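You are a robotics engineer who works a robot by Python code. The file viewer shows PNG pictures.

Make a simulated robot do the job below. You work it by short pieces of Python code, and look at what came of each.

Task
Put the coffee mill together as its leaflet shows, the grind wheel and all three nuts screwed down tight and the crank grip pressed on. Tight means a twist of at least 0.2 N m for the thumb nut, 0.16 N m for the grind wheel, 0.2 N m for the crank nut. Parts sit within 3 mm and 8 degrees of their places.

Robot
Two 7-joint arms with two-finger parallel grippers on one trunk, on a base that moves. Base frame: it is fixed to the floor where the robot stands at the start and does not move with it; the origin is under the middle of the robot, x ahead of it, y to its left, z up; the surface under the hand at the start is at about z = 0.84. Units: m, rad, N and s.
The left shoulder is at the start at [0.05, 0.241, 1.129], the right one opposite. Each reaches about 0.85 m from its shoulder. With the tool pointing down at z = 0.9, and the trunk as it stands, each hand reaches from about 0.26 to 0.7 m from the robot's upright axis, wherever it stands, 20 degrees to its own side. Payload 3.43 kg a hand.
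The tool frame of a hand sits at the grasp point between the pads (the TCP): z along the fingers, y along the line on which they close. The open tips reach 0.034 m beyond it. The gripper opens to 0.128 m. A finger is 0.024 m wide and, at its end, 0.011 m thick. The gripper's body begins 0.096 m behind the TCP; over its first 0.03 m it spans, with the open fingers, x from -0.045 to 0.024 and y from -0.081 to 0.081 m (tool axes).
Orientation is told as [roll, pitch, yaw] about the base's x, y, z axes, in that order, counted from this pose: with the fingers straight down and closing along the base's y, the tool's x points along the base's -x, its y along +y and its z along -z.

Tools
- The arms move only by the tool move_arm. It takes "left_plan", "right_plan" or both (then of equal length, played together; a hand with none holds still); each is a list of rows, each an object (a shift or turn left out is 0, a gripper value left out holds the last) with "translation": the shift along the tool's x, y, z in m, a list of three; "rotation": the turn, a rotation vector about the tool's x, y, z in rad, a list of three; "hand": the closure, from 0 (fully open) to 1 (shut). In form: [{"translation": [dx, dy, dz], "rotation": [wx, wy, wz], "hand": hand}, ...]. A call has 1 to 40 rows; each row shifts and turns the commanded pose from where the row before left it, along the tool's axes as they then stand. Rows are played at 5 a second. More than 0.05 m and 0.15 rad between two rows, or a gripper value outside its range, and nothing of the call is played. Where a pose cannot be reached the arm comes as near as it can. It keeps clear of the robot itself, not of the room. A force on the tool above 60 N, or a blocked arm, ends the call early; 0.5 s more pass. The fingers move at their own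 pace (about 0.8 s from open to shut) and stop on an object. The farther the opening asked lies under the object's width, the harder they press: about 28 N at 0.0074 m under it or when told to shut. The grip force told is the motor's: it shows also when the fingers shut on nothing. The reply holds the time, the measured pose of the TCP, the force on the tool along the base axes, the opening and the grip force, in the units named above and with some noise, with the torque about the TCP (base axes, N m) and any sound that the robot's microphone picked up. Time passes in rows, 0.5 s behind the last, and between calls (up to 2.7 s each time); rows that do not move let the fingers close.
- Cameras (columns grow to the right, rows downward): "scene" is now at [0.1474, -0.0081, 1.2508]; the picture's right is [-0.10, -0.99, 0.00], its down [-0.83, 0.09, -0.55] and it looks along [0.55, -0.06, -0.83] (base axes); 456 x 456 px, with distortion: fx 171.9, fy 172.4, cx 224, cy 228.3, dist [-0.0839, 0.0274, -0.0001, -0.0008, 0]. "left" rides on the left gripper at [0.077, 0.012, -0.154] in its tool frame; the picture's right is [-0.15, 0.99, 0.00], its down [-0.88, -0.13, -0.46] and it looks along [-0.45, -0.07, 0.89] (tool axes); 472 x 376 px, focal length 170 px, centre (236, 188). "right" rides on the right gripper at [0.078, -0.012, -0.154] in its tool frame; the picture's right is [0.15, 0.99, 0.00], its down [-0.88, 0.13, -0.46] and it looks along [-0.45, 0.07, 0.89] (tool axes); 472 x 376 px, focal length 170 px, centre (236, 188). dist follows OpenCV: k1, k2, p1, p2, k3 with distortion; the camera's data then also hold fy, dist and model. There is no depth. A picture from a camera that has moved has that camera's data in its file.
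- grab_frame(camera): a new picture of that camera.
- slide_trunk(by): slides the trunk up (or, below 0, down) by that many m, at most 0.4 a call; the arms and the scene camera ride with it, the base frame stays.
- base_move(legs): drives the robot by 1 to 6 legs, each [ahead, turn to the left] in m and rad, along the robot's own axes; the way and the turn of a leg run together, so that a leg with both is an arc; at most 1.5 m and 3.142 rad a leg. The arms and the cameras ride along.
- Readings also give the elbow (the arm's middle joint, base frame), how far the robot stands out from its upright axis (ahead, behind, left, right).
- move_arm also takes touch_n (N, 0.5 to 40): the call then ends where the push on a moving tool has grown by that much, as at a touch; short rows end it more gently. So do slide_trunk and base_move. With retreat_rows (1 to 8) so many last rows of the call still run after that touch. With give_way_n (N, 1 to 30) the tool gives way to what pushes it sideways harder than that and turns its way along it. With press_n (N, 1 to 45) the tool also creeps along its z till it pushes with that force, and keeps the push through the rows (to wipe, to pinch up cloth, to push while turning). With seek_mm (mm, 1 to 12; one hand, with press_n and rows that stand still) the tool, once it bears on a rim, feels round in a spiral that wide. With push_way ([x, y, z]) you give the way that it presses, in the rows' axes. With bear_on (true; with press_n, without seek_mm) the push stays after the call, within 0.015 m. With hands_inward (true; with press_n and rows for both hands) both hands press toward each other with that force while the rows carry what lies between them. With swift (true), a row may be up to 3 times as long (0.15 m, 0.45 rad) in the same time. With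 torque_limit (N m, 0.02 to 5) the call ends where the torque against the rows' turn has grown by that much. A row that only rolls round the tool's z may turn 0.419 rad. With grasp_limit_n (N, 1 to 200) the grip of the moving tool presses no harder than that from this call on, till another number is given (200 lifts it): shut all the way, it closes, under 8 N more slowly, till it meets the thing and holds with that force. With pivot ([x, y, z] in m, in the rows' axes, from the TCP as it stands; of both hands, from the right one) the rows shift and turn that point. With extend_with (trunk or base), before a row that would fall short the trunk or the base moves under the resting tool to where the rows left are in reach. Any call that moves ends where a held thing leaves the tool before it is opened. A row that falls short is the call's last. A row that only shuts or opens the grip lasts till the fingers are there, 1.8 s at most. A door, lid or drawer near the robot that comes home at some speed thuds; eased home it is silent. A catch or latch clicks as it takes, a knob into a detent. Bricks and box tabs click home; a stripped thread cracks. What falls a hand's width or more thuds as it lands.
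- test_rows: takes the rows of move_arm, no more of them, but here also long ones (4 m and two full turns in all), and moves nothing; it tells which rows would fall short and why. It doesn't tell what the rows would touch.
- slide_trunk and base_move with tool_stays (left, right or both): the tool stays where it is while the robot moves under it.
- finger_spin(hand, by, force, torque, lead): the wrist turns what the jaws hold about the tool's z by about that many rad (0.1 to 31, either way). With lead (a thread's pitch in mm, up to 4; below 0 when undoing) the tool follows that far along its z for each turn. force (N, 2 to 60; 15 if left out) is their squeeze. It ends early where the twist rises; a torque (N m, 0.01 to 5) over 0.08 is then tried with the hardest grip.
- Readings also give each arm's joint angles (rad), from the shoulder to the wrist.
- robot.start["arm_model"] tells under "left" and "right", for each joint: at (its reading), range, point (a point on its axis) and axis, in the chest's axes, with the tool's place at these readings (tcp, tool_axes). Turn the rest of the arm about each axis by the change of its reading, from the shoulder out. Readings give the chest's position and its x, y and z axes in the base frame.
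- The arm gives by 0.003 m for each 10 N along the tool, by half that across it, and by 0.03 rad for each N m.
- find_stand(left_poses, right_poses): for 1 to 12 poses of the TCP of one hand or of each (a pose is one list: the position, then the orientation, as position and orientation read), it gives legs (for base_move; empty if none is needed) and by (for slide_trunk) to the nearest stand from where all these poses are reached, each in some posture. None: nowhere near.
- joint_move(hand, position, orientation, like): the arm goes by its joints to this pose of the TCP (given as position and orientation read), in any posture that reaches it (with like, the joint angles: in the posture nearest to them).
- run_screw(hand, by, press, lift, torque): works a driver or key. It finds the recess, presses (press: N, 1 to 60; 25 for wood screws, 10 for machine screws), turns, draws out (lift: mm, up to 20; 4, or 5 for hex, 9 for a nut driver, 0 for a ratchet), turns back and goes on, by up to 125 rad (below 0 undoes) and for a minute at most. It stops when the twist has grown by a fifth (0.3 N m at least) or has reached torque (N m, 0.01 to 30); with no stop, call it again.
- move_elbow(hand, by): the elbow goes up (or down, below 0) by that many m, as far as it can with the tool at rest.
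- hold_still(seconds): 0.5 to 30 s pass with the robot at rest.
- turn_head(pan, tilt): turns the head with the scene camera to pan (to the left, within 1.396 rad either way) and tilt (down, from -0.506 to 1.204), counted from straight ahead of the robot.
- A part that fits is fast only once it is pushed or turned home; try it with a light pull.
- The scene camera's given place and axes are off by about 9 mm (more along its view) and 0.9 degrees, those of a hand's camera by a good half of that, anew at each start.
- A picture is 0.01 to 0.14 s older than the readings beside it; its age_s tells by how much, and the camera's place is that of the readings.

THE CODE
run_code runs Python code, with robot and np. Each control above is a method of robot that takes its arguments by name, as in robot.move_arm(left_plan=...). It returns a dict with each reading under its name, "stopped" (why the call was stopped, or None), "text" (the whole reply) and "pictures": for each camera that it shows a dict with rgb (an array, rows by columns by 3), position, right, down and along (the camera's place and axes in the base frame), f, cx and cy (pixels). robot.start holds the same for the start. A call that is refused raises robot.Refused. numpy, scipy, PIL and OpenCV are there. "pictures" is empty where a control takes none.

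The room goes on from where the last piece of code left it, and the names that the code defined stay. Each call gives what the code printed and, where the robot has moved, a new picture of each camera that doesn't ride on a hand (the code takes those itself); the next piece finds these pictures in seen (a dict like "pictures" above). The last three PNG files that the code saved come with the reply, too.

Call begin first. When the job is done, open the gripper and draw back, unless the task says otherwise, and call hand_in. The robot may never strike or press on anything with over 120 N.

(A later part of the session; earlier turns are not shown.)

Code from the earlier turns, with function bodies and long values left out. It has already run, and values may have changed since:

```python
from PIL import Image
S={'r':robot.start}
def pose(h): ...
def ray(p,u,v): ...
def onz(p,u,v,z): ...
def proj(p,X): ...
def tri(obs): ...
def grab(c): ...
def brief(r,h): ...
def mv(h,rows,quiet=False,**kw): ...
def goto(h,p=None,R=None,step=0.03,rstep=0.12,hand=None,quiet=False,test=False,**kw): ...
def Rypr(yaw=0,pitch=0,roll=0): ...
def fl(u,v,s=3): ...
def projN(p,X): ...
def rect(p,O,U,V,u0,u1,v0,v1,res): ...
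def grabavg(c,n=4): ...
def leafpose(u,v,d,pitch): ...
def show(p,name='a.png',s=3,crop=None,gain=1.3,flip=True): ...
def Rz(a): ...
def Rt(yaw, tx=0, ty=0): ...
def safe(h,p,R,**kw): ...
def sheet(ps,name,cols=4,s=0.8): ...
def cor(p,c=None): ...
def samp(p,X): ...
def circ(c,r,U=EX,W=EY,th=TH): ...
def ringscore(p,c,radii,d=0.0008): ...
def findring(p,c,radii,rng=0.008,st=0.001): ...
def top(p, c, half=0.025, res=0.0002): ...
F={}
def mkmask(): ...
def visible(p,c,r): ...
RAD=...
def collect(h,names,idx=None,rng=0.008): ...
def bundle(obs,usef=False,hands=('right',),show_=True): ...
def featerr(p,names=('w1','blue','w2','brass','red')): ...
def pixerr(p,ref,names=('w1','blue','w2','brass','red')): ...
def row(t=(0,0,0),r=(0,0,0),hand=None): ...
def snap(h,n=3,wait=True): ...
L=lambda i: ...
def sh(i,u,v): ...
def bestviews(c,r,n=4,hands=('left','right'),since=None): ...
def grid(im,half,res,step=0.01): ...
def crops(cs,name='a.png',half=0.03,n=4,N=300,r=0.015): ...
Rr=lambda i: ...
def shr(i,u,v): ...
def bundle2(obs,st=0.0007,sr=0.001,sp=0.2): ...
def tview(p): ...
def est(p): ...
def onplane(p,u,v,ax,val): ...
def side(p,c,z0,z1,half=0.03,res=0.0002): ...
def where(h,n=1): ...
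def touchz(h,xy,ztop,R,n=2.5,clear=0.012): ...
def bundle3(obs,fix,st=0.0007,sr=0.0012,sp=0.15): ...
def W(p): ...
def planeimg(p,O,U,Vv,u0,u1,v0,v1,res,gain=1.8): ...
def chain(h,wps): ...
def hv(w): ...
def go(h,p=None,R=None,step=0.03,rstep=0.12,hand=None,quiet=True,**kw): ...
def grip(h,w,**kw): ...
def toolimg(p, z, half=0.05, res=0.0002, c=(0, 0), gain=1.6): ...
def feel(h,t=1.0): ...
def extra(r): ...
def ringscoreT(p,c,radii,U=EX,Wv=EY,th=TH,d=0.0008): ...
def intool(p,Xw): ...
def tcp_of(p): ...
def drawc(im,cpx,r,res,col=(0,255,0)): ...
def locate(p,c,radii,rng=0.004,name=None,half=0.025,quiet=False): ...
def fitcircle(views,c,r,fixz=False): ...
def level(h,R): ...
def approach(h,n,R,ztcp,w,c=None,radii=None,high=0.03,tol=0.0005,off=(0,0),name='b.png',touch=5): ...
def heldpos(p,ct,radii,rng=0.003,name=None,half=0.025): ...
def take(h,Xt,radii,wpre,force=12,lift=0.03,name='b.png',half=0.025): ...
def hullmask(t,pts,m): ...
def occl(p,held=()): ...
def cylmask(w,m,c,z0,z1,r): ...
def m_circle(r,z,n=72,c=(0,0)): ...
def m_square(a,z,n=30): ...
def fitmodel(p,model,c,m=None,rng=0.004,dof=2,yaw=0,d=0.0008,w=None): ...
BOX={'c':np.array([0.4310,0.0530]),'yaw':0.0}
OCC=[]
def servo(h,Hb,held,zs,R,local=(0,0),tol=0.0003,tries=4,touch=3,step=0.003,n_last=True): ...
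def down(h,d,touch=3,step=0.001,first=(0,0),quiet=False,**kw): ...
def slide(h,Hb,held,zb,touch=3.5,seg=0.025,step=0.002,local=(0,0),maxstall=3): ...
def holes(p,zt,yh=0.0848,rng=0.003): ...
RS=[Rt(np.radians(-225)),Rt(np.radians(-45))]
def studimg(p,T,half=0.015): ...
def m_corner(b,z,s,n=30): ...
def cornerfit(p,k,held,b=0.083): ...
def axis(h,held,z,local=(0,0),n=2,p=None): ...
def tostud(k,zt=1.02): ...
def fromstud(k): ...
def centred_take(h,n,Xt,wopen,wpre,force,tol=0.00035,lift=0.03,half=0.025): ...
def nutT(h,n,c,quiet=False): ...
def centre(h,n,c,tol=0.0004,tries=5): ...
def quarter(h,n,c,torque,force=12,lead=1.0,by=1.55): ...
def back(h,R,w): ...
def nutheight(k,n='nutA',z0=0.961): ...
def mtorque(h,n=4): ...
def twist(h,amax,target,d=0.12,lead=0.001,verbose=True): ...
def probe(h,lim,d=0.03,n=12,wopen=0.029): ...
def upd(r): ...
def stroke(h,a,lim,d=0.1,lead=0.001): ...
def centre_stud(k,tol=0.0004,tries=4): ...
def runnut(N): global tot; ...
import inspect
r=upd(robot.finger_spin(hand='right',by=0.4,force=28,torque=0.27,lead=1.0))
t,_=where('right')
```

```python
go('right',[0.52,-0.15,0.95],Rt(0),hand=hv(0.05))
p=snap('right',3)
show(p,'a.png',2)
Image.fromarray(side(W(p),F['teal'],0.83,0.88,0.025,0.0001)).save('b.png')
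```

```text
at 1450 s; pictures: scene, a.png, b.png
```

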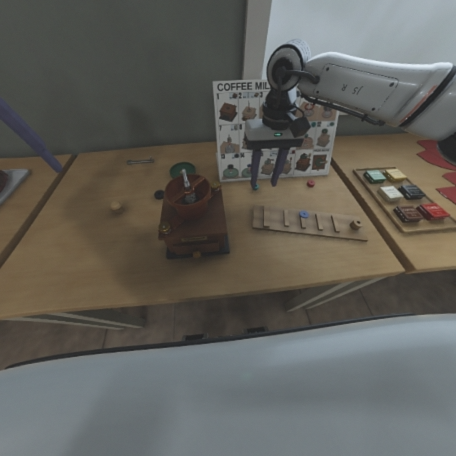

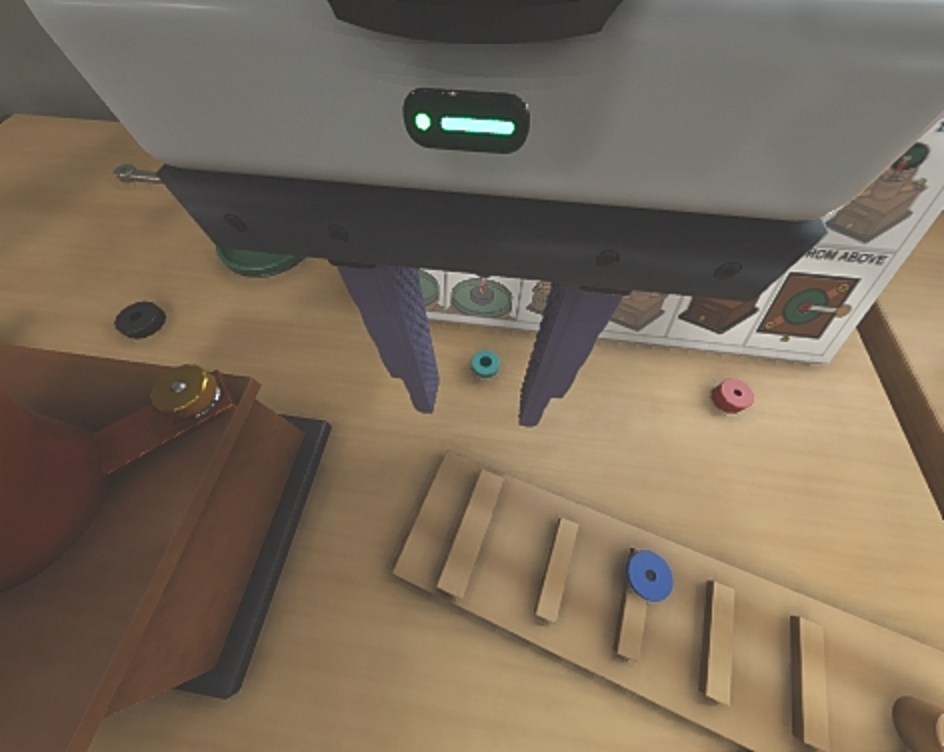

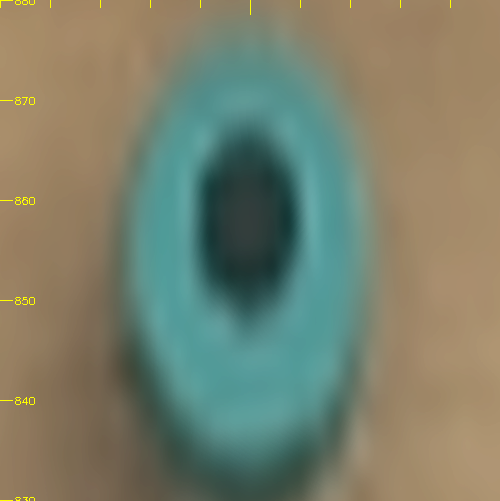

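```python
p,X,Xt=approach('right','teal',Rt(0),0.8855,0.04,high=0.03)
F['teal']=X
show(p,'a.png',3,crop=(136,60,336,260))
```

```text
at z 0.9137 part in tool [-0.83  0.35 57.24] step [-1.   0.4 16.2]
  at z 0.8984 part in tool [ 1.01 -1.05 41.94] step [ 0.9 -1.   9.9]
  at z 0.8885 part in tool [-1.04  0.13 31.99] step [-0.9  0.2  3. ]
  at z 0.8863 part in tool [-0.2  -0.83 29.83] step [-0.2 -0.9  0.8]
  at z 0.8853 part in tool [-0.55  0.62 28.86] step [-0.5  0.5 -0.2]
world [ 0.5852 -0.1498  0.8565] tool(mm) [ 0.79 -0.3  27.87] score 1.01
tcp [ 0.586  -0.1494  0.8843]
at 1459 s; pictures: scene, b.png, a.png
```

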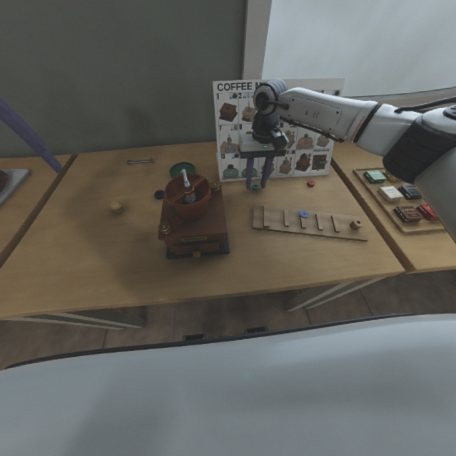

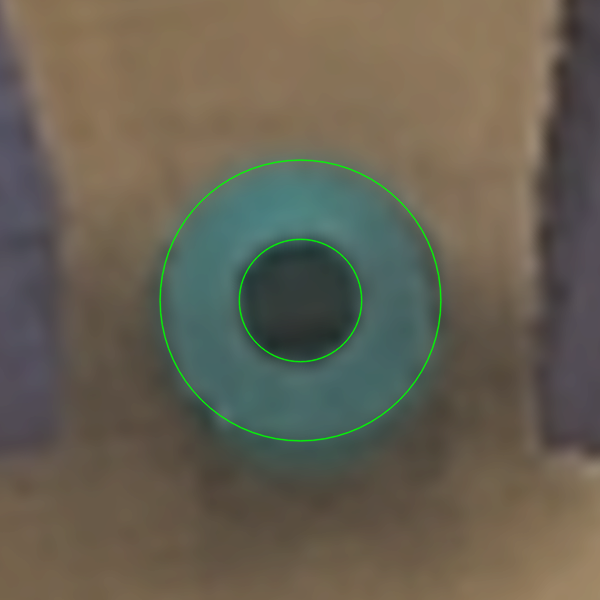

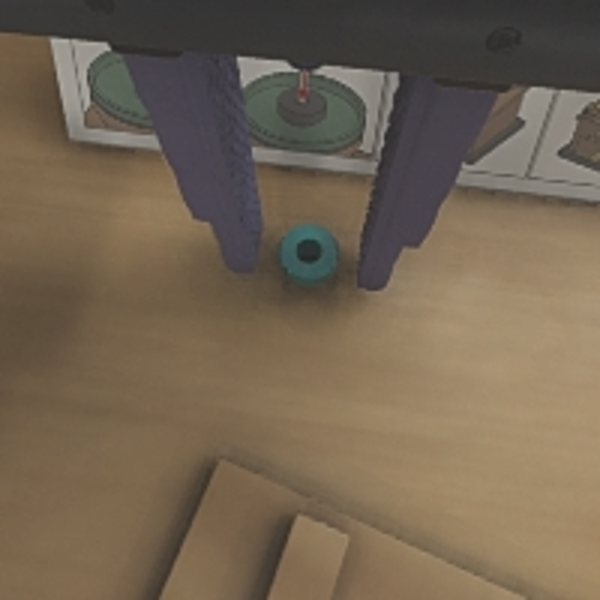

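```python
mv('right',[row([0.0006,0,-0.0012])],quiet=True)
p,H=centred_take('right','teal',Xt,0.04,0.029,12,tol=0.0005)
show(p,'a.png',3,crop=(136,60,336,260))
```

```text
before closing [ 0.4185  0.6615 29.5093]
right t 1461.5 p [0.5854, -0.151, 0.8867] o [-0.001, -0.001, 0.0] F [0.0, -0.1, 0.1] T [0.0, -0.03, -0.02] w 0.0233 g 10.8 stop None
   > right joints allow a turn about the tool's z of: [5.411, -0.524]
held at (tool mm) [ 0.33  0.06 29.51] score 0.87
held at (tool mm) [ 0.61  0.1  29.51] score 1.00
width 0.0233 force 10.5 [-0.1, -0.4, 0.3]
at 1464 s; pictures: scene, b.png, a.png
```

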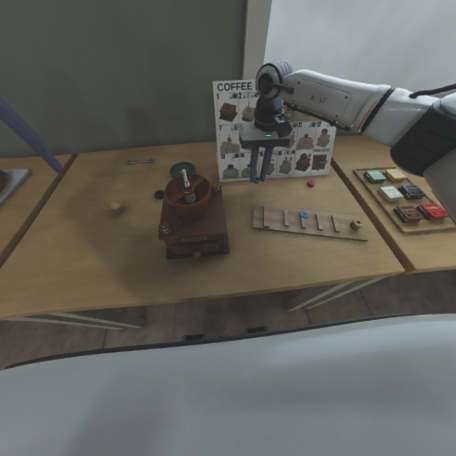

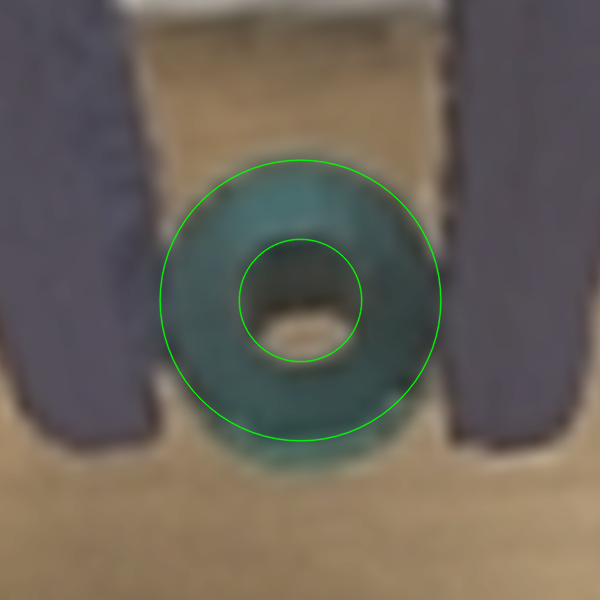

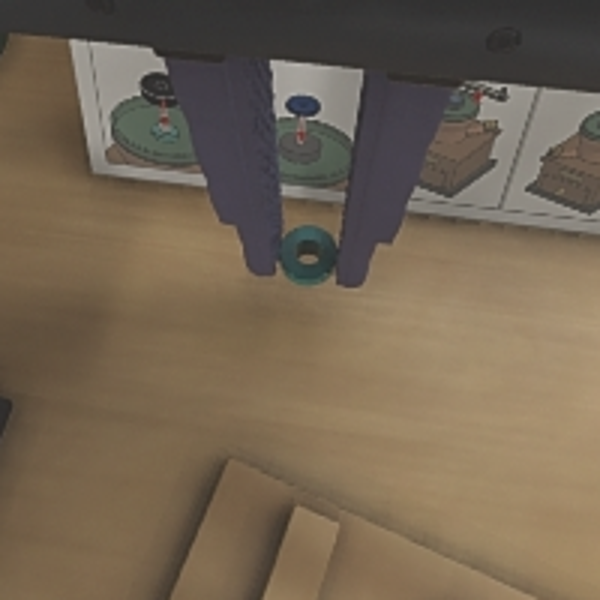

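```python
Hb=np.array([0.0005,0.0001,0.0460]); held=[(Hb[0],Hb[1],0.029,0.046,0.0125)]
go('right',[0.54,-0.15,1.0],Rt(0)); go('right',[0.48,-0.10,1.125],Rt(0)); go('right',[0.4315,0.053,1.125],Rt(0))
p=snap('right',3); H=heldpos(p,H,RAD['teal'],name='b.png')
p,ok=servo('right',Hb,held,[1.068,1.063],Rt(0))
show(p,'a.png',3,crop=(116,40,356,300))
```

```text
held at (tool mm) [ 0.18  0.13 29.51] score 0.92
  z 1.0787 err [-0.29 -0.26 10.66] box [431.9  52.8] -0.0093 sc 6.0 68
  z 1.0693 err [-0.32  0.56  6.33] box [431.5  52.5] -0.0039 sc 5.8 67
  z 1.0643 err [-1.17 -0.6   1.25] box [430.9  52.7] 0.0027 sc 5.8 66
  z 1.0632 err [-0.32  0.38  0.21] box [429.6  52.9] -0.0026 sc 6.0 66
  z 1.0626 err [ 0.23 -0.8  -0.43] box [431.1  52.1] -0.0005 sc 5.9 66
  z 1.0624 err [ 0.18  0.39 -0.56] box [430.8  53.2] -0.0001 sc 6.0 66
at 1476 s; pictures: scene, b.png, a.png
```

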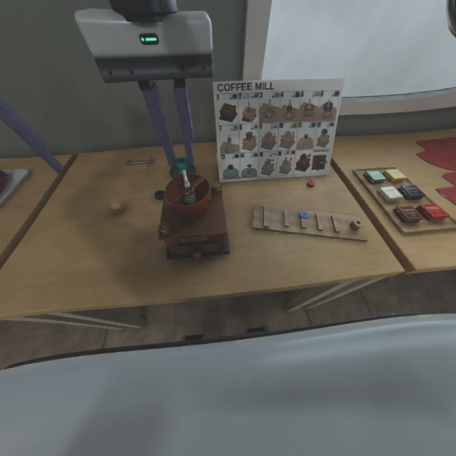

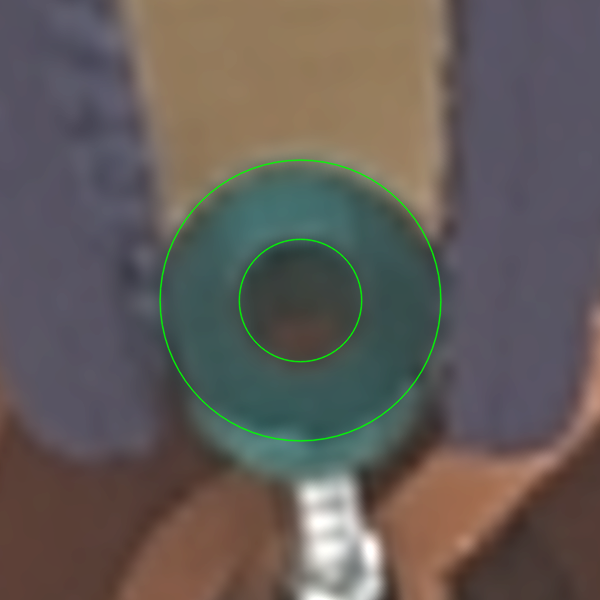

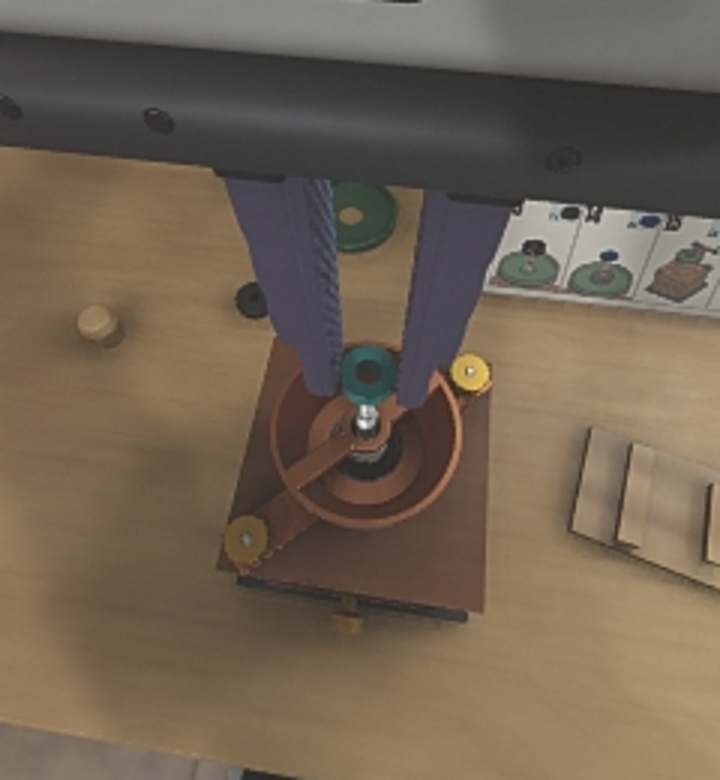

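```python
p,ok=slide('right',Hb,held,1.030,seg=0.018)
if ok:
    p,ok=servo('right',Hb,held,[1.0295],Rt(0),tol=0.0004,tries=3)
show(p,'a.png',3,crop=(116,40,356,300))
H=heldpos(p,H,RAD['teal'],name='b.png')
```

```text
z 1.0623 err [0.03 0.34] box [430.9  53.2] F [0.0, 0.1, -0.6]
  z 1.0445 err [-0.75  0.09] box [431.8  52.2] F [-0.3, -0.6, -0.2]
  z 1.0296 err [ 0.34 -0.47] box [430.8  52.4] F [0.1, -0.6, -0.4]
  z 1.0298 err [ 0.35 -0.45  0.25] box [430.8  52.5] -0.0009 sc 6.3 65
  z 1.0298 err [ 0.27 -0.48  0.25] box [430.9  52.5] -0.0028 sc 6.4 64
  z 1.0291 err [ 0.18  0.54 -0.38] box [430.9  52.7] -0.0049 sc 6.4 66
  z 1.0291 err [ 0.13  0.5  -0.38] box [430.9  52.7] -0.0023 sc 6.5 67
held at (tool mm) [ 0.75 -0.92 29.51] score 0.94
at 1485 s; pictures: scene, a.png, b.png
```

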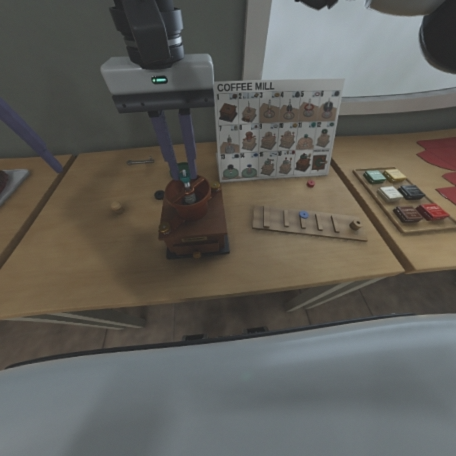

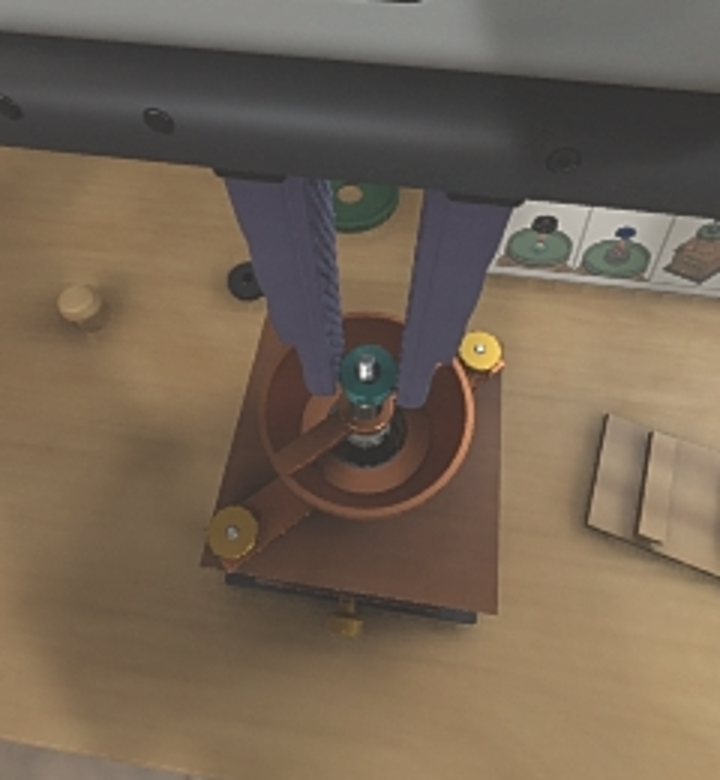

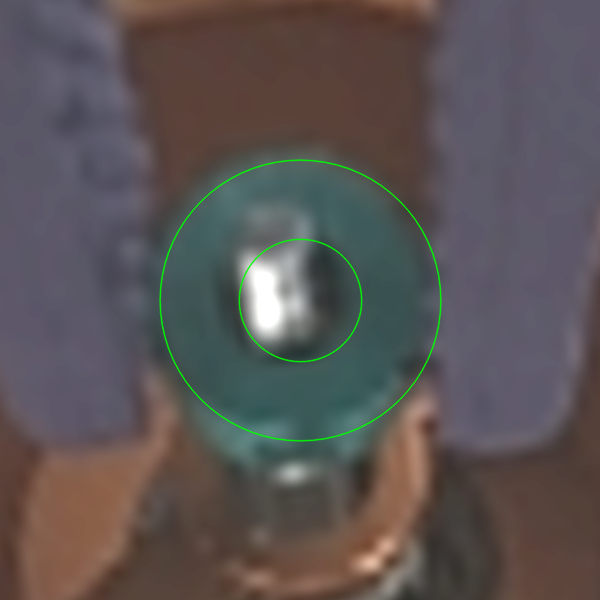

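```python
r,t=down('right',0.008,3.5,0.001,first=(0.0001,0.0003))
p,ok=slide('right',Hb,held,0.995,seg=0.010)
show(p,'a.png',4,crop=(166,100,306,260))
```

```text
down: tcp [0.4315 0.053  1.0673] F [-0.1, -1.4, 0.3] T [-0.03, -0.01, 0.0] w 0.0233 free []
  z 1.0213 err [-0.09  0.53] box [431.1  53.8] F [0.4, -0.6, 0.4]
   touch at 1.0154 []
  z 1.0154 err [0.18 0.18] box [430.5  53.1] F [-0.3, 0.8, -0.1]
   touch at 1.0153 []
  z 1.0153 err [ 0.02 -0.1 ] box [430.6  53. ] F [0.0, -0.3, -0.7]
  z 1.0053 err [-0.96  0.17] box [431.2  54.4] F [-0.4, 0.2, -0.3]
   touch at 0.9997 []
  z 0.9997 err [ 0.06 -0.39] box [430.6  51.9] F [0.1, -0.4, 0.0]
   touch at 0.9997 []
  z 0.9997 err [-0.   -0.43] box [430.5  51.8] F [0.3, 0.0, -0.8]
   touch at 1.0000 []
  z 1.0000 err [-0.03  0.46] box [430.   52.3] F [0.4, -0.1, -0.8]
at 1498 s; pictures: scene, a.png
```

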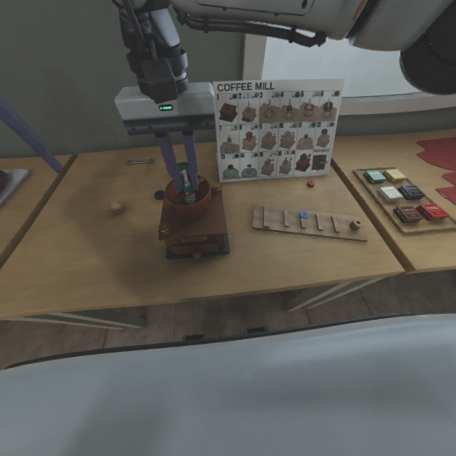

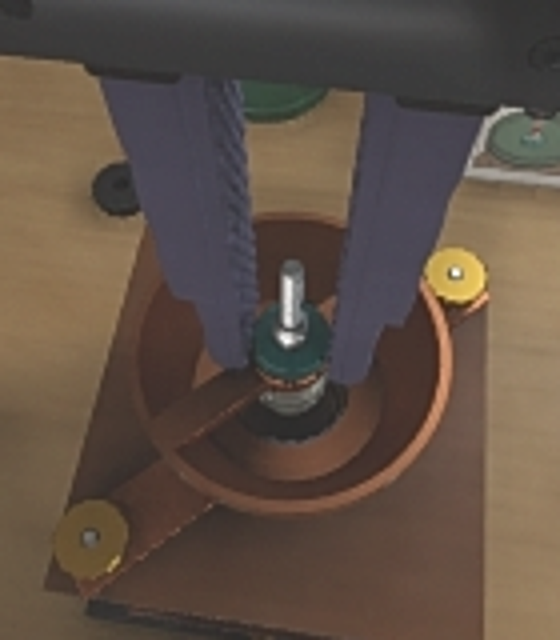

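```python
for i in range(3):
    r=mv('right',[row([0,0,0.0007]),row(),row(),row()],quiet=True)
    f,tq=mtorque('right',2); t,Ra=where('right'); print('bottom z %.4f'%(t+Ra@Hb)[2],'F',np.round(f,1),'T',np.round(tq,3))
    if f[2]>6: break
p=snap('right',3); H=heldpos(p,[0.0005,0.0001,0.0295],[0.0117],name='b.png')
```

```text
bottom z 1.0000 F [ 0.1 -0.1  2.5] T [-0.03   0.     0.005]
bottom z 1.0000 F [ 0.3 -0.   2.6] T [-0.02 -0.01  0.  ]
bottom z 1.0000 F [ 0.1 -0.2  4.3] T [-0.065  0.015  0.   ]
held at (tool mm) [ 3.83 -1.86 29.5 ] score 0.51
at 1504 s; pictures: scene, b.png
```

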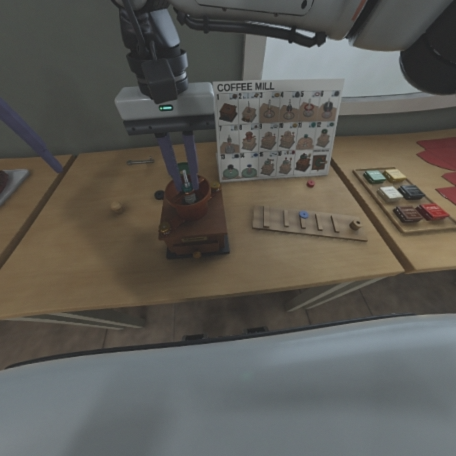

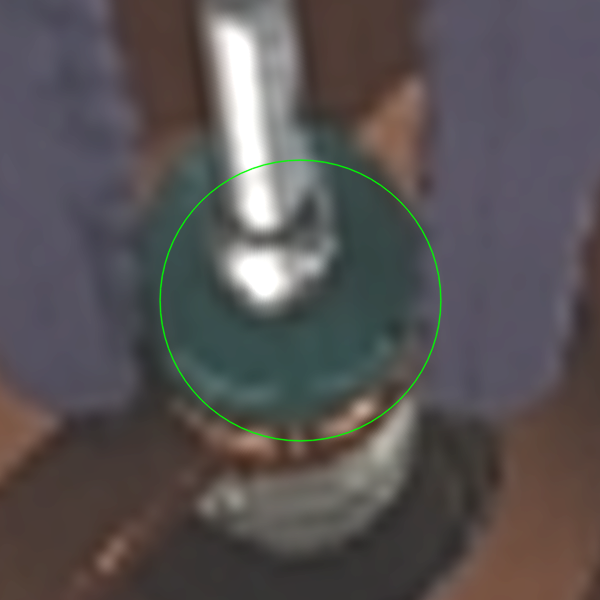

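```python
mv('right',[row([0,0,-0.001])],quiet=True)
grip('right',0.036,quiet=True)
t,_=where('right')
go('right',[t[0],t[1],1.125],Rt(0),step=0.012)
go('right',[0.41,-0.13,1.125],Rt(0.6,0,-0.3),hand=hv(0.1))
go('right',[0.41,-0.12,1.07],Rt(0.9,0,-0.6))
p=snap('right',4); show(p,'a.png',2)
Image.fromarray(side(W(p),[0.431,0.053,1.0],0.98,1.07,0.04,0.00012)).save('b.png')
print(W(p)['position'])
```

```text
[ 0.3205 -0.2469  1.1531]
at 1512 s; pictures: scene, a.png, b.png
```

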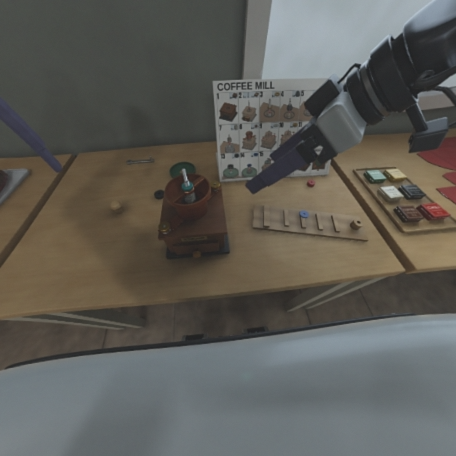

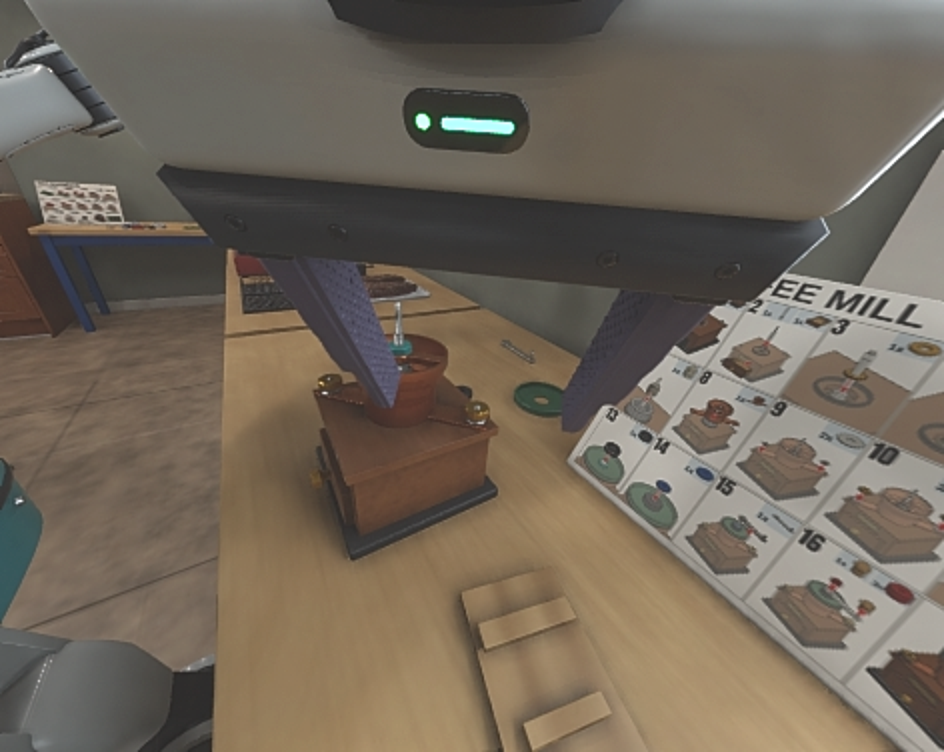

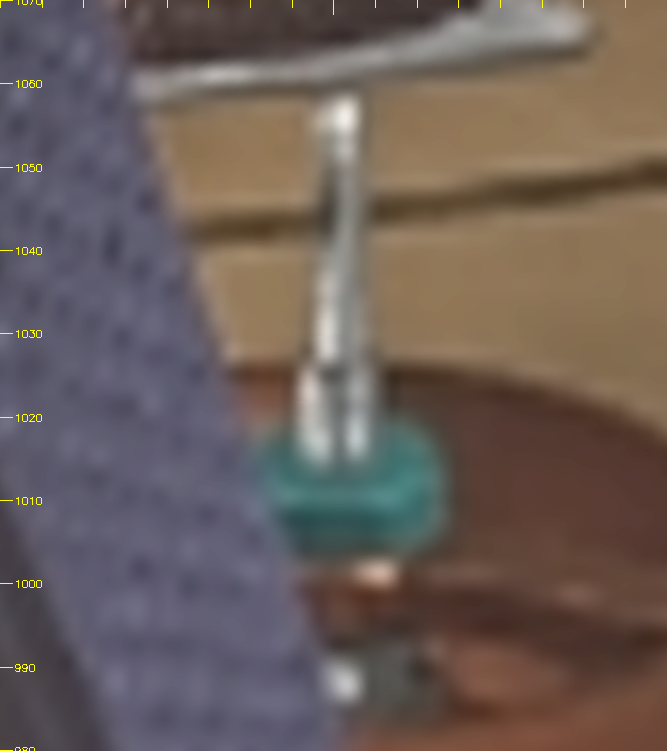

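```python
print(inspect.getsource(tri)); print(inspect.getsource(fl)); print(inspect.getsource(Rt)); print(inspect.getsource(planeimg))
print(robot.find_stand(left_poses=[[0.7098,0.1075,0.876,0,0,0]])['text'])
print(robot.find_stand(left_poses=[[0.795,0.30,0.876,0,0,1.57]])['text'])
print(robot.find_stand(left_poses=[[0.795,0.30,0.876,0,0,1.57],[0.7098,0.1075,0.876,0,0,0],[0.431,0.053,1.1,0,0,0],[0.431,0.02,1.1,0,0,1.57]])['text'])
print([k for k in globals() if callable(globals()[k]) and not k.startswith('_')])
```

```text
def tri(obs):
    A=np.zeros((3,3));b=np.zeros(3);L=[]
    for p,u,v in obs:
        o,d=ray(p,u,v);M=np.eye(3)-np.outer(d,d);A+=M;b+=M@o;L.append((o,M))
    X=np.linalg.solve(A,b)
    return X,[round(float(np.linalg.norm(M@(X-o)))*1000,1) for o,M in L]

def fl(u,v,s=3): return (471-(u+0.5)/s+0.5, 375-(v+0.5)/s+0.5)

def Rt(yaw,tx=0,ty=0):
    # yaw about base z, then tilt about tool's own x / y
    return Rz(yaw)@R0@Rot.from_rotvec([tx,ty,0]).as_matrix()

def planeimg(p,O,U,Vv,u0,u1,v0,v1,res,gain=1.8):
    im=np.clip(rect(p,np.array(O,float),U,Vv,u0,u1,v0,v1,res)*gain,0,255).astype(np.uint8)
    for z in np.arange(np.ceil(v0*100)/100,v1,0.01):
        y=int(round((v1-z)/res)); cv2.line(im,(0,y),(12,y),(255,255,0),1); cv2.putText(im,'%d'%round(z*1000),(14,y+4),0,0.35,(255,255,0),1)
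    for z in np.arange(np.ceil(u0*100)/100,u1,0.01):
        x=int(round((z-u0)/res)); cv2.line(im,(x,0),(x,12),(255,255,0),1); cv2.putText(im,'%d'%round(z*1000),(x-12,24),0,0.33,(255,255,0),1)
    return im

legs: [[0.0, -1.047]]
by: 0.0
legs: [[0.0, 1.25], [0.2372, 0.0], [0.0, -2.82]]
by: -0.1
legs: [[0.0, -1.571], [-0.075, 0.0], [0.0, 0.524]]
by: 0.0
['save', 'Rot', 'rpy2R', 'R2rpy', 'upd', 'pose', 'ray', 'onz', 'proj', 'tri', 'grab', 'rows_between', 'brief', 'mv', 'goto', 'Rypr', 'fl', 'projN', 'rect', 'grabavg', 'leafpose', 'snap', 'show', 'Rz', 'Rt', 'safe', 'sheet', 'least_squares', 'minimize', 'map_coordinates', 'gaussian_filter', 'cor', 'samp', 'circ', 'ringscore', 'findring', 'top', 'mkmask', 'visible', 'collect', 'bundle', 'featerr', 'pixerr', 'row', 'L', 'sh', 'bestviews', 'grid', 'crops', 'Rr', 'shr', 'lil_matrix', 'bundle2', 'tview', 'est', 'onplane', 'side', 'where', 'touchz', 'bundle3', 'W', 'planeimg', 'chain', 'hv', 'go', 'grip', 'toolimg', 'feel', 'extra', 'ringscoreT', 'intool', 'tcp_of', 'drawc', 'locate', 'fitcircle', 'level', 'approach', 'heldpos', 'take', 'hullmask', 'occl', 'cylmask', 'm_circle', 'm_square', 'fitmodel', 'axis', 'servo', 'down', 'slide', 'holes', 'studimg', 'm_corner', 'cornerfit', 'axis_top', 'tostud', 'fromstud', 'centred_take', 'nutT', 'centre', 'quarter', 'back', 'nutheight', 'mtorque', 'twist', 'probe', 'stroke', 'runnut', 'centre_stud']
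at 1512 s; pictures: scene
```

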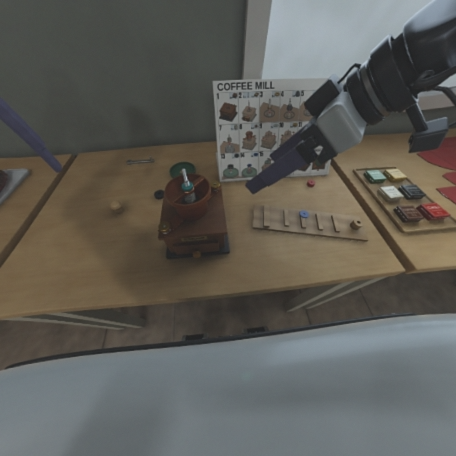

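```python
w=W(p)
for uv in [(219,700),(219,500),(222,350)]:
    print(onz(w,*fl(*uv,s=2),0.84))
go('right',[0.36,-0.25,1.05],Rt(1.0,0,-0.3))
print(chain('right',[([0.27,-0.35,1.0],Rt(1.5,0,-0.2))]))
print(chain('right',[([0.27,-0.35,1.0],Rt(0.0,0,0.3))]))
```

```text
[ 0.2466 -0.0861  0.84  ]
[0.2431 0.1066 0.84  ]
[0.2403 0.5336 0.84  ]
[{'translation': [0.03534110562418993, 0.004385449364771983, 0.0025450367637565256], 'rotation': [-0.030571273618645225, 0.024840318431273763, -0.12136420631540895]}, {'translation': [0.034479505940567215, 0.008533839567156764, 0.0036111462635041], 'rotation': [-0.030571273618645225, 0.024840318431273763, -0.12136420631540895]}, {'translation': [0.0330963988156162, 0.012511717958981884, 0.004773722253396108], 'rotation': [-0.030571273618645225, 0.024840318431273763, -0.12136420631540895]}, {'translation': [0.031214271963649762, 0.016254408860950264, 0.006013862599059803], 'rotation': [-0.030571273618645225, 0.024840318431273763, -0.12136420631540895]}]
[{'translation': [0.01570715805519552, 0.0019490886065653245, 0.0011311274505584558], 'rotation': [0.0002533432275162356, 0.0609526520822502, 0.1126309568249645]}, {'translation': [0.015728730144078624, 0.00017674656234085813, 0.002090219745384747], 'rotation': [0.0002533432275162356, 0.0609526520822502, 0.1126309568249645]}, {'translation': [0.015492750657037015, -0.0015832619577600662, 0.0030432168060346943], 'rotation': [0.0002533432275162356, 0.0609526520822502, 0.1126309568249645]}, {'translation': [0.01500308461207157, -0.003302110445564376, 0.003974509857184779], 'rotation': [0.0002533432275162356, 0.0609526520822502, 0.1126309568249645]}, {'translation': [0.014267752062543429, -0.0049516465373669735, 0.004868845605203808], 'rotation': [0.0002533432275162356, 0.0609526520822502, 0.1126309568249645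]}, {'translation': [0.013298796739779345, -0.006504853110756772, 0.0057115760660307385], 'rotation': [0.0002533432275162356, 0.0609526520822502, 0.1126309568249645]}, {'translation': [0.012112088793390527, -0.007936290787758649, 0.006488898478917953], 'rotation': [0.0002533432275162356, 0.0609526520822502, 0.1126309568249645]}, {'translation': [0.010727064860146017, -0.009222514596701124, 0.007188081376584305], 'rotation': [0.0002533432275162356, 0.0609526520822502, 0.1126309568249645]}, {'translation': [0.009166409718713405, -0.010342457968463977, 0.007797673109061141], 'rotation': [0.0002533432275162356, 0.0609526520822502, 0.1126309568249645]}]
at 1513 s; pictures: scene
```

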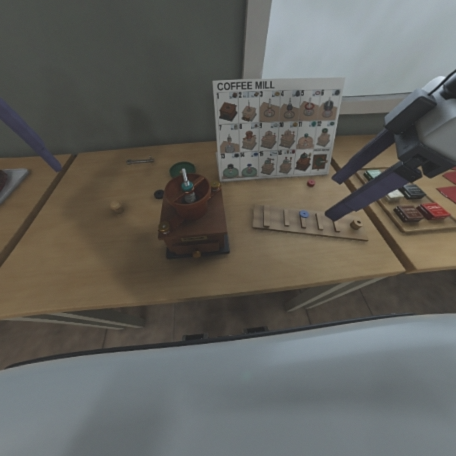

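```python
print(robot.test_rows(right_plan=chain('right',[([0.25,-0.40,1.0],Rt(1.5,0,-0.15))]))['text'])
r=safe('right',[0.25,-0.40,1.0],Rt(1.5,0,-0.15),hand=0.0,quiet=True)
p=snap('right',2); show(p,'a.png',2.5); print(W(p)['position'])
pg1=p
```

```text
right hand would fall short: row 1, 2, 3, 4, 5 (row 1: joint 6, 7 at its end (1 is at the shoulder); short by 0.037 m and 0.105 rad; another posture of the arm reaches the last pose; with extend_with the robot looks for a place from which the rows are in reach)
SKIP [0.25, -0.4, 1.0] right hand would fall short: row 1, 2, 3, 4, 5, 6, 7 (row 1: joint 6, 7 at its end (1 is at the shoulder); short by 0.026 m and 0.07 rad; another posture of the arm reaches the last pose; with extend_with the robot looks for a place from which the rows are in reach)
[ 0.2973 -0.3567  1.1786]
at 1514 s; pictures: scene, a.png
```

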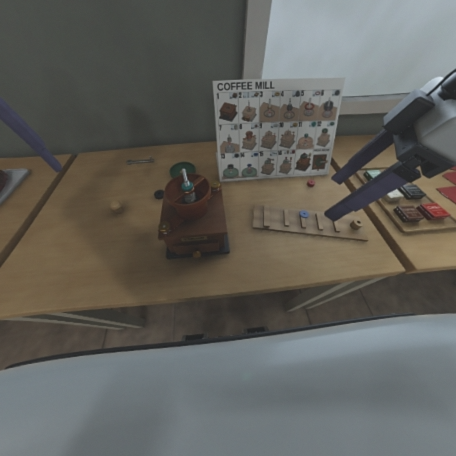

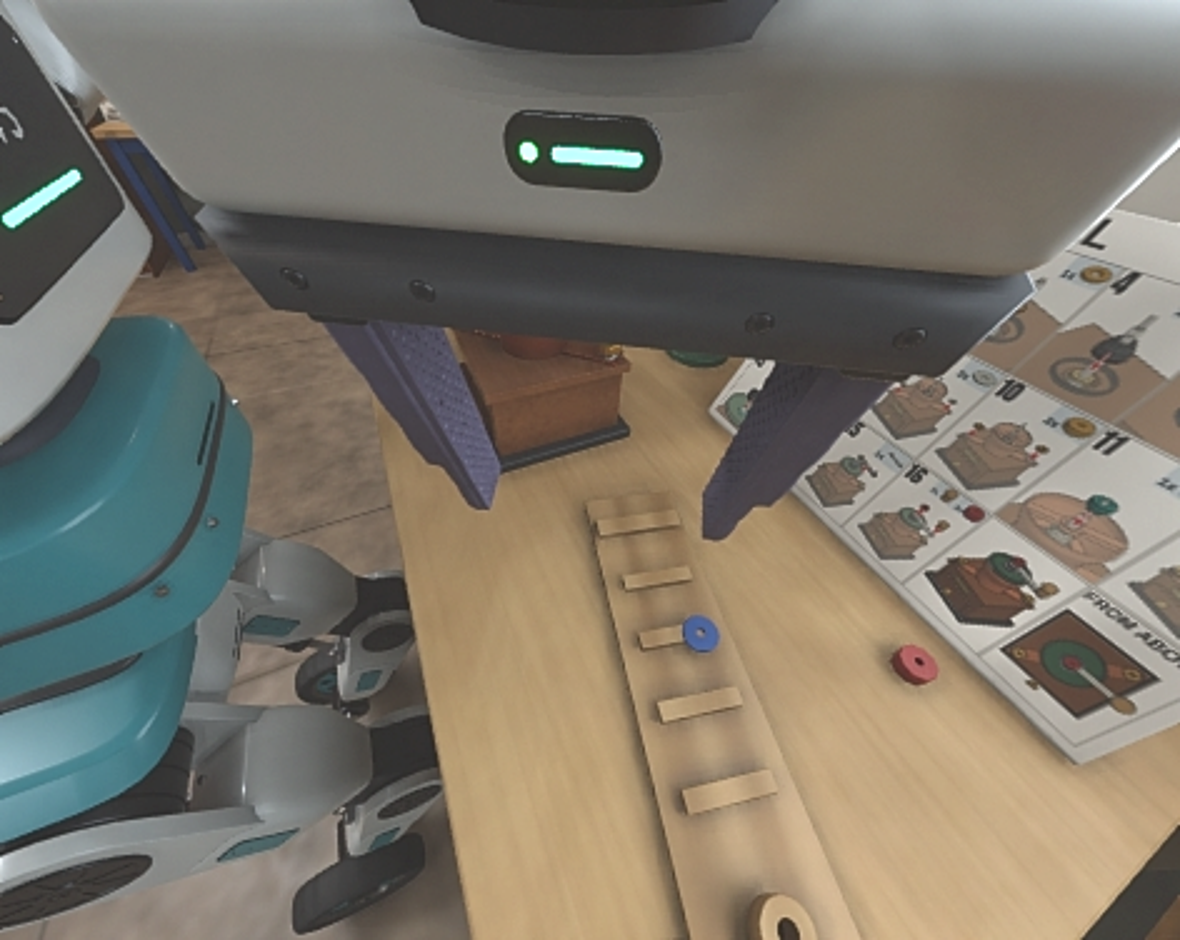

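```python
w=W(pg1)
for uv in [(250,430),(235,402),(212,522),(162,591),(150,240),(370,740),(410,600)]:
    o,d=ray(w,*fl(*uv,s=2.5))
    print(uv,[np.round(o+d*(y-o[1])/d[1],3) for y in (-0.12,-0.06,0,0.06,0.12)])
print(S['r']['stands out'])
go('right',[0.44,-0.26,1.05],Rt(0))
print(robot.test_rows(left_plan=chain('left',[([0.55,0.25,1.0],Rt(0.5)),([0.7098,0.1075,0.90],Rt(0,0,-0.45))]))['text'])
```

```text
(250, 430) [array([ 0.209, -0.12 ,  1.021]), array([ 0.187, -0.06 ,  0.982]), array([0.165, 0.   , 0.942]), array([0.143, 0.06 , 0.902]), array([0.12 , 0.12 , 0.862])]
(235, 402) [array([ 0.211, -0.12 ,  1.04 ]), array([ 0.189, -0.06 ,  1.005]), array([0.168, 0.   , 0.969]), array([0.146, 0.06 , 0.934]), array([0.124, 0.12 , 0.899])]
(212, 522) [array([ 0.163, -0.12 ,  0.963]), array([ 0.129, -0.06 ,  0.909]), array([0.095, 0.   , 0.854]), array([0.06, 0.06, 0.8 ]), array([0.026, 0.12 , 0.745])]
(162, 591) [array([ 0.112, -0.12 ,  0.917]), array([ 0.065, -0.06 ,  0.85 ]), array([0.018, 0.   , 0.784]), array([-0.029,  0.06 ,  0.717]), array([-0.076,  0.12 ,  0.651])]
(150, 240) [array([ 0.219, -0.12 ,  1.116]), array([ 0.199, -0.06 ,  1.101]), array([0.179, 0.   , 1.085]), array([0.16 , 0.06 , 1.069]), array([0.14 , 0.12 , 1.053])]
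(370, 740) [array([ 0.114, -0.12 ,  0.516]), array([ 0.067, -0.06 ,  0.348]), array([0.021, 0.   , 0.179]), array([-0.026,  0.06 ,  0.011]), array([-0.073,  0.12 , -0.157])]
(410, 600) [array([ 0.238, -0.12 ,  0.805]), array([ 0.223, -0.06 ,  0.71 ]), array([0.208, 0.   , 0.615]), array([0.193, 0.06 , 0.52 ]), array([0.178, 0.12 , 0.425])]
[0.476, 0.28, 0.568, 0.574]
every row is in reach
at 1516 s; pictures: scene
```

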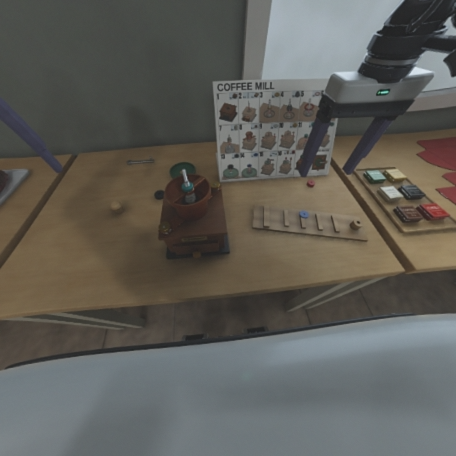

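```python
for th in (0.1,0.15,0.2,0.25,0.3,0.35):
    R=Rt(0,0,-th); print('lid',th,R[:,2],robot.test_rows(left_plan=chain('left',[([0.55,0.25,1.0],Rt(0.3,0,-th)),(np.array([0.7098,0.1075,0.846])-0.03*R[:,2],R)]))['text'][:200])
for th in (0.3,0.4,0.5,0.6,0.7):
    R=Rt(0,0,-th); print('pin',th,robot.test_rows(left_plan=chain('left',[([0.55,0.25,1.0],Rt(0.3,0,-th)),(np.array([0.797,0.237,0.86])-0.025*R[:,2],R)]))['text'][:200])
```

```text
lid 0.1 [ 0.0998  0.     -0.995 ] left hand would fall short: row 10, 11 (row 10: the arm is stretched; short by 0.009 m and 0.017 rad; no clear posture reaches the last pose from here; it does with the base 0.1 m ahead and 0.0 to the
lid 0.15 [ 0.1494  0.     -0.9888] left hand would fall short: row 11 (row 11: the arm is stretched; short by 0.032 m and 0.035 rad; no clear posture reaches the last pose from here; it does with the base 0.1 m ahead and 0.0 to the lef
lid 0.2 [ 0.1987  0.     -0.9801] left hand would fall short: row 11 (row 11: the arm is stretched; short by 0.016 m and 0.017 rad; no clear posture reaches the last pose from here; it does with the base 0.1 m ahead and 0.0 to the lef
lid 0.25 [ 0.2474  0.     -0.9689] every row is in reach
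lid 0.3 [ 0.2955  0.     -0.9553] every row is in reach
lid 0.35 [ 0.3429  0.     -0.9394] every row is in reach
pin 0.3 left hand would fall short: row 10, 11 (row 10: the arm is stretched; short by 0.022 m and 0.017 rad; no clear posture reaches the last pose from here; it does with the base 0.2 m ahead and 0.0 to the
pin 0.4 left hand would fall short: row 11 (row 11: joint 7 at its end (1 is at the shoulder); short by 0.038 m and 0.035 rad; no clear posture reaches the last pose from here; it does with the base 0.1 m ahe
pin 0.5 left hand would fall short: row 11 (row 11: joint 7 at its end (1 is at the shoulder); short by 0.014 m and 0.017 rad; no clear posture reaches the last pose from here; it does with the base 0.1 m ahe
pin 0.6 every row is in reach
pin 0.7 every row is in reach
at 1516 s; pictures: scene
```

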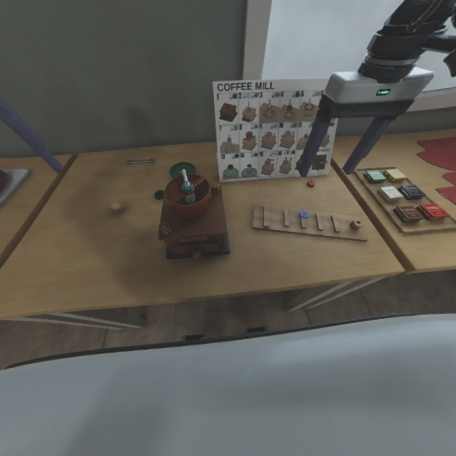

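```python
RL=Rt(0,0,-0.35)
go('left',[0.55,0.27,1.04],Rt(0.3,0,-0.3),hand=0.0)
go('left',[0.66,0.14,0.96],RL)
p1=snap('left',3); show(p1,'a.png',2)
go('left',[0.685,0.1075,0.915],RL)
p2=snap('left',3); show(p2,'b.png',3,crop=(86,30,386,290),gain=1.6)
Image.fromarray(np.clip(top(W(p2),[0.7098,0.1075,0.852],0.07,0.0002)*1.8,0,255).astype(np.uint8)).save('c.png')
print(S['r']['left_joint angles'],S['r']['left_elbow'])
```

```text
[1.702, 0.183, -1.845, 0.885, -1.548, 1.192, -2.416] [0.3569, 0.2811, 1.1657]
at 1522 s; pictures: scene, a.png, b.png, c.png
```

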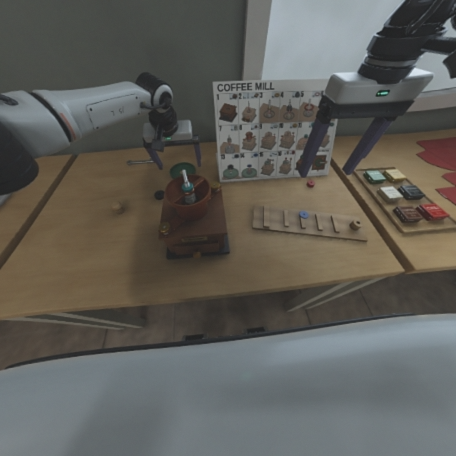

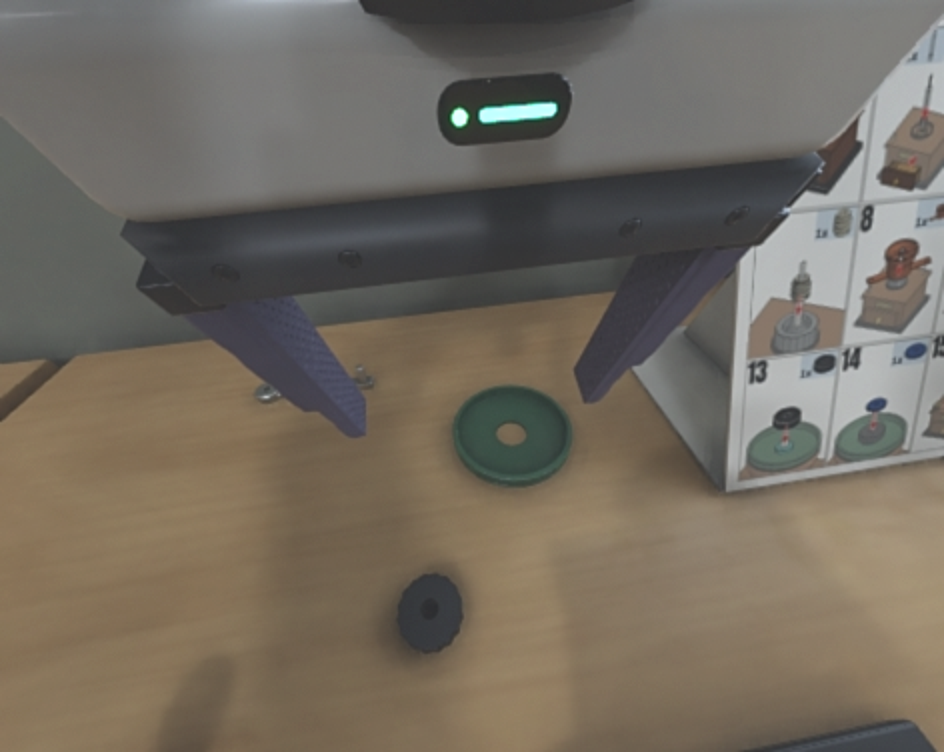

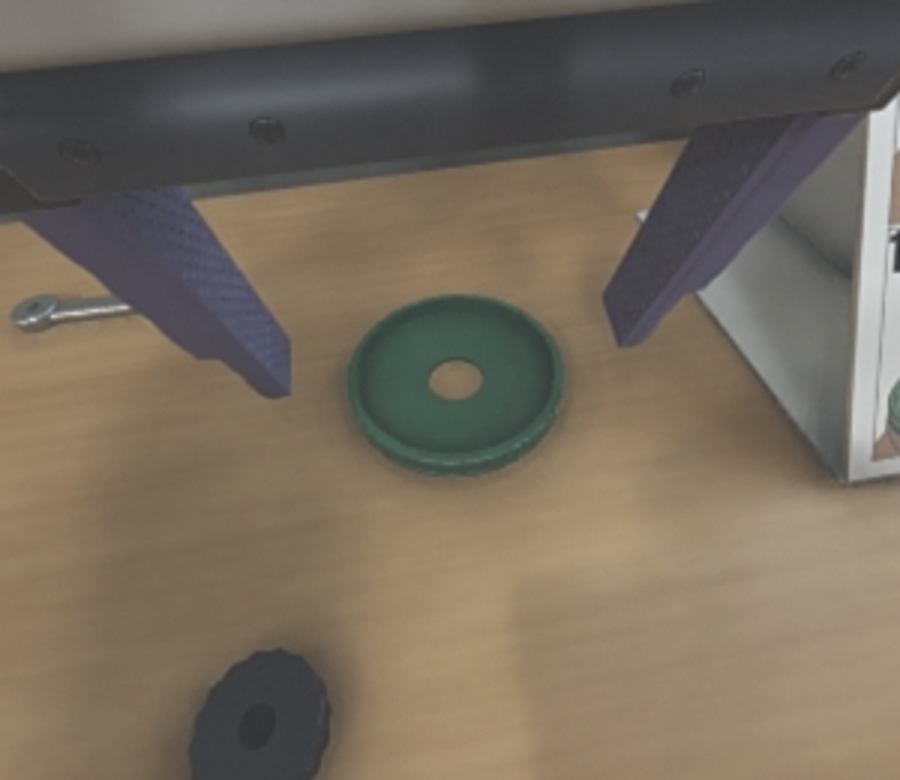

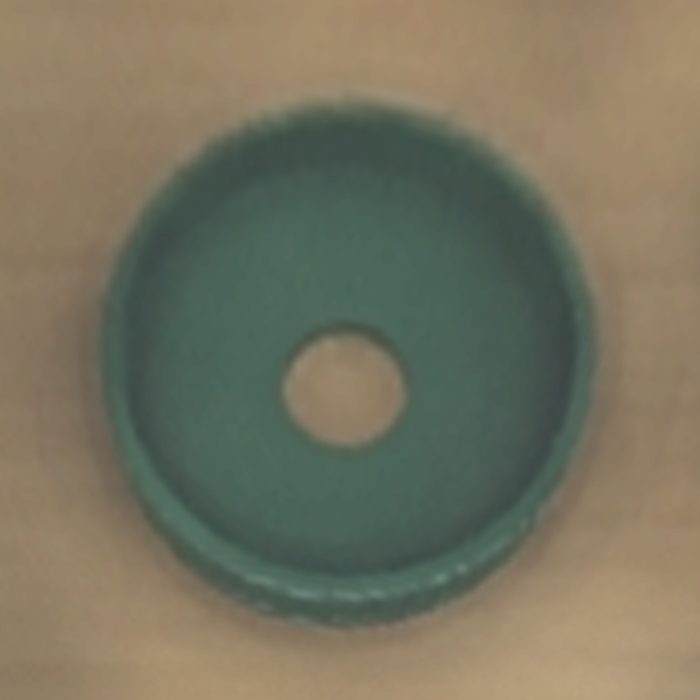

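```python
show(p2,'a.png',6,crop=(0,90,130,230),gain=1.4)
for rr,z in ((0.0498,0.852),(0.013,0.8425)):
    print(fitcircle([p1,p2],np.array([0.7098,0.1075,z]),rr))
```

```text
[709.9144 105.6801 851.2024  49.7428]
[708.2184 105.9734 843.7889  11.8379]
at 1522 s; pictures: a.png
```

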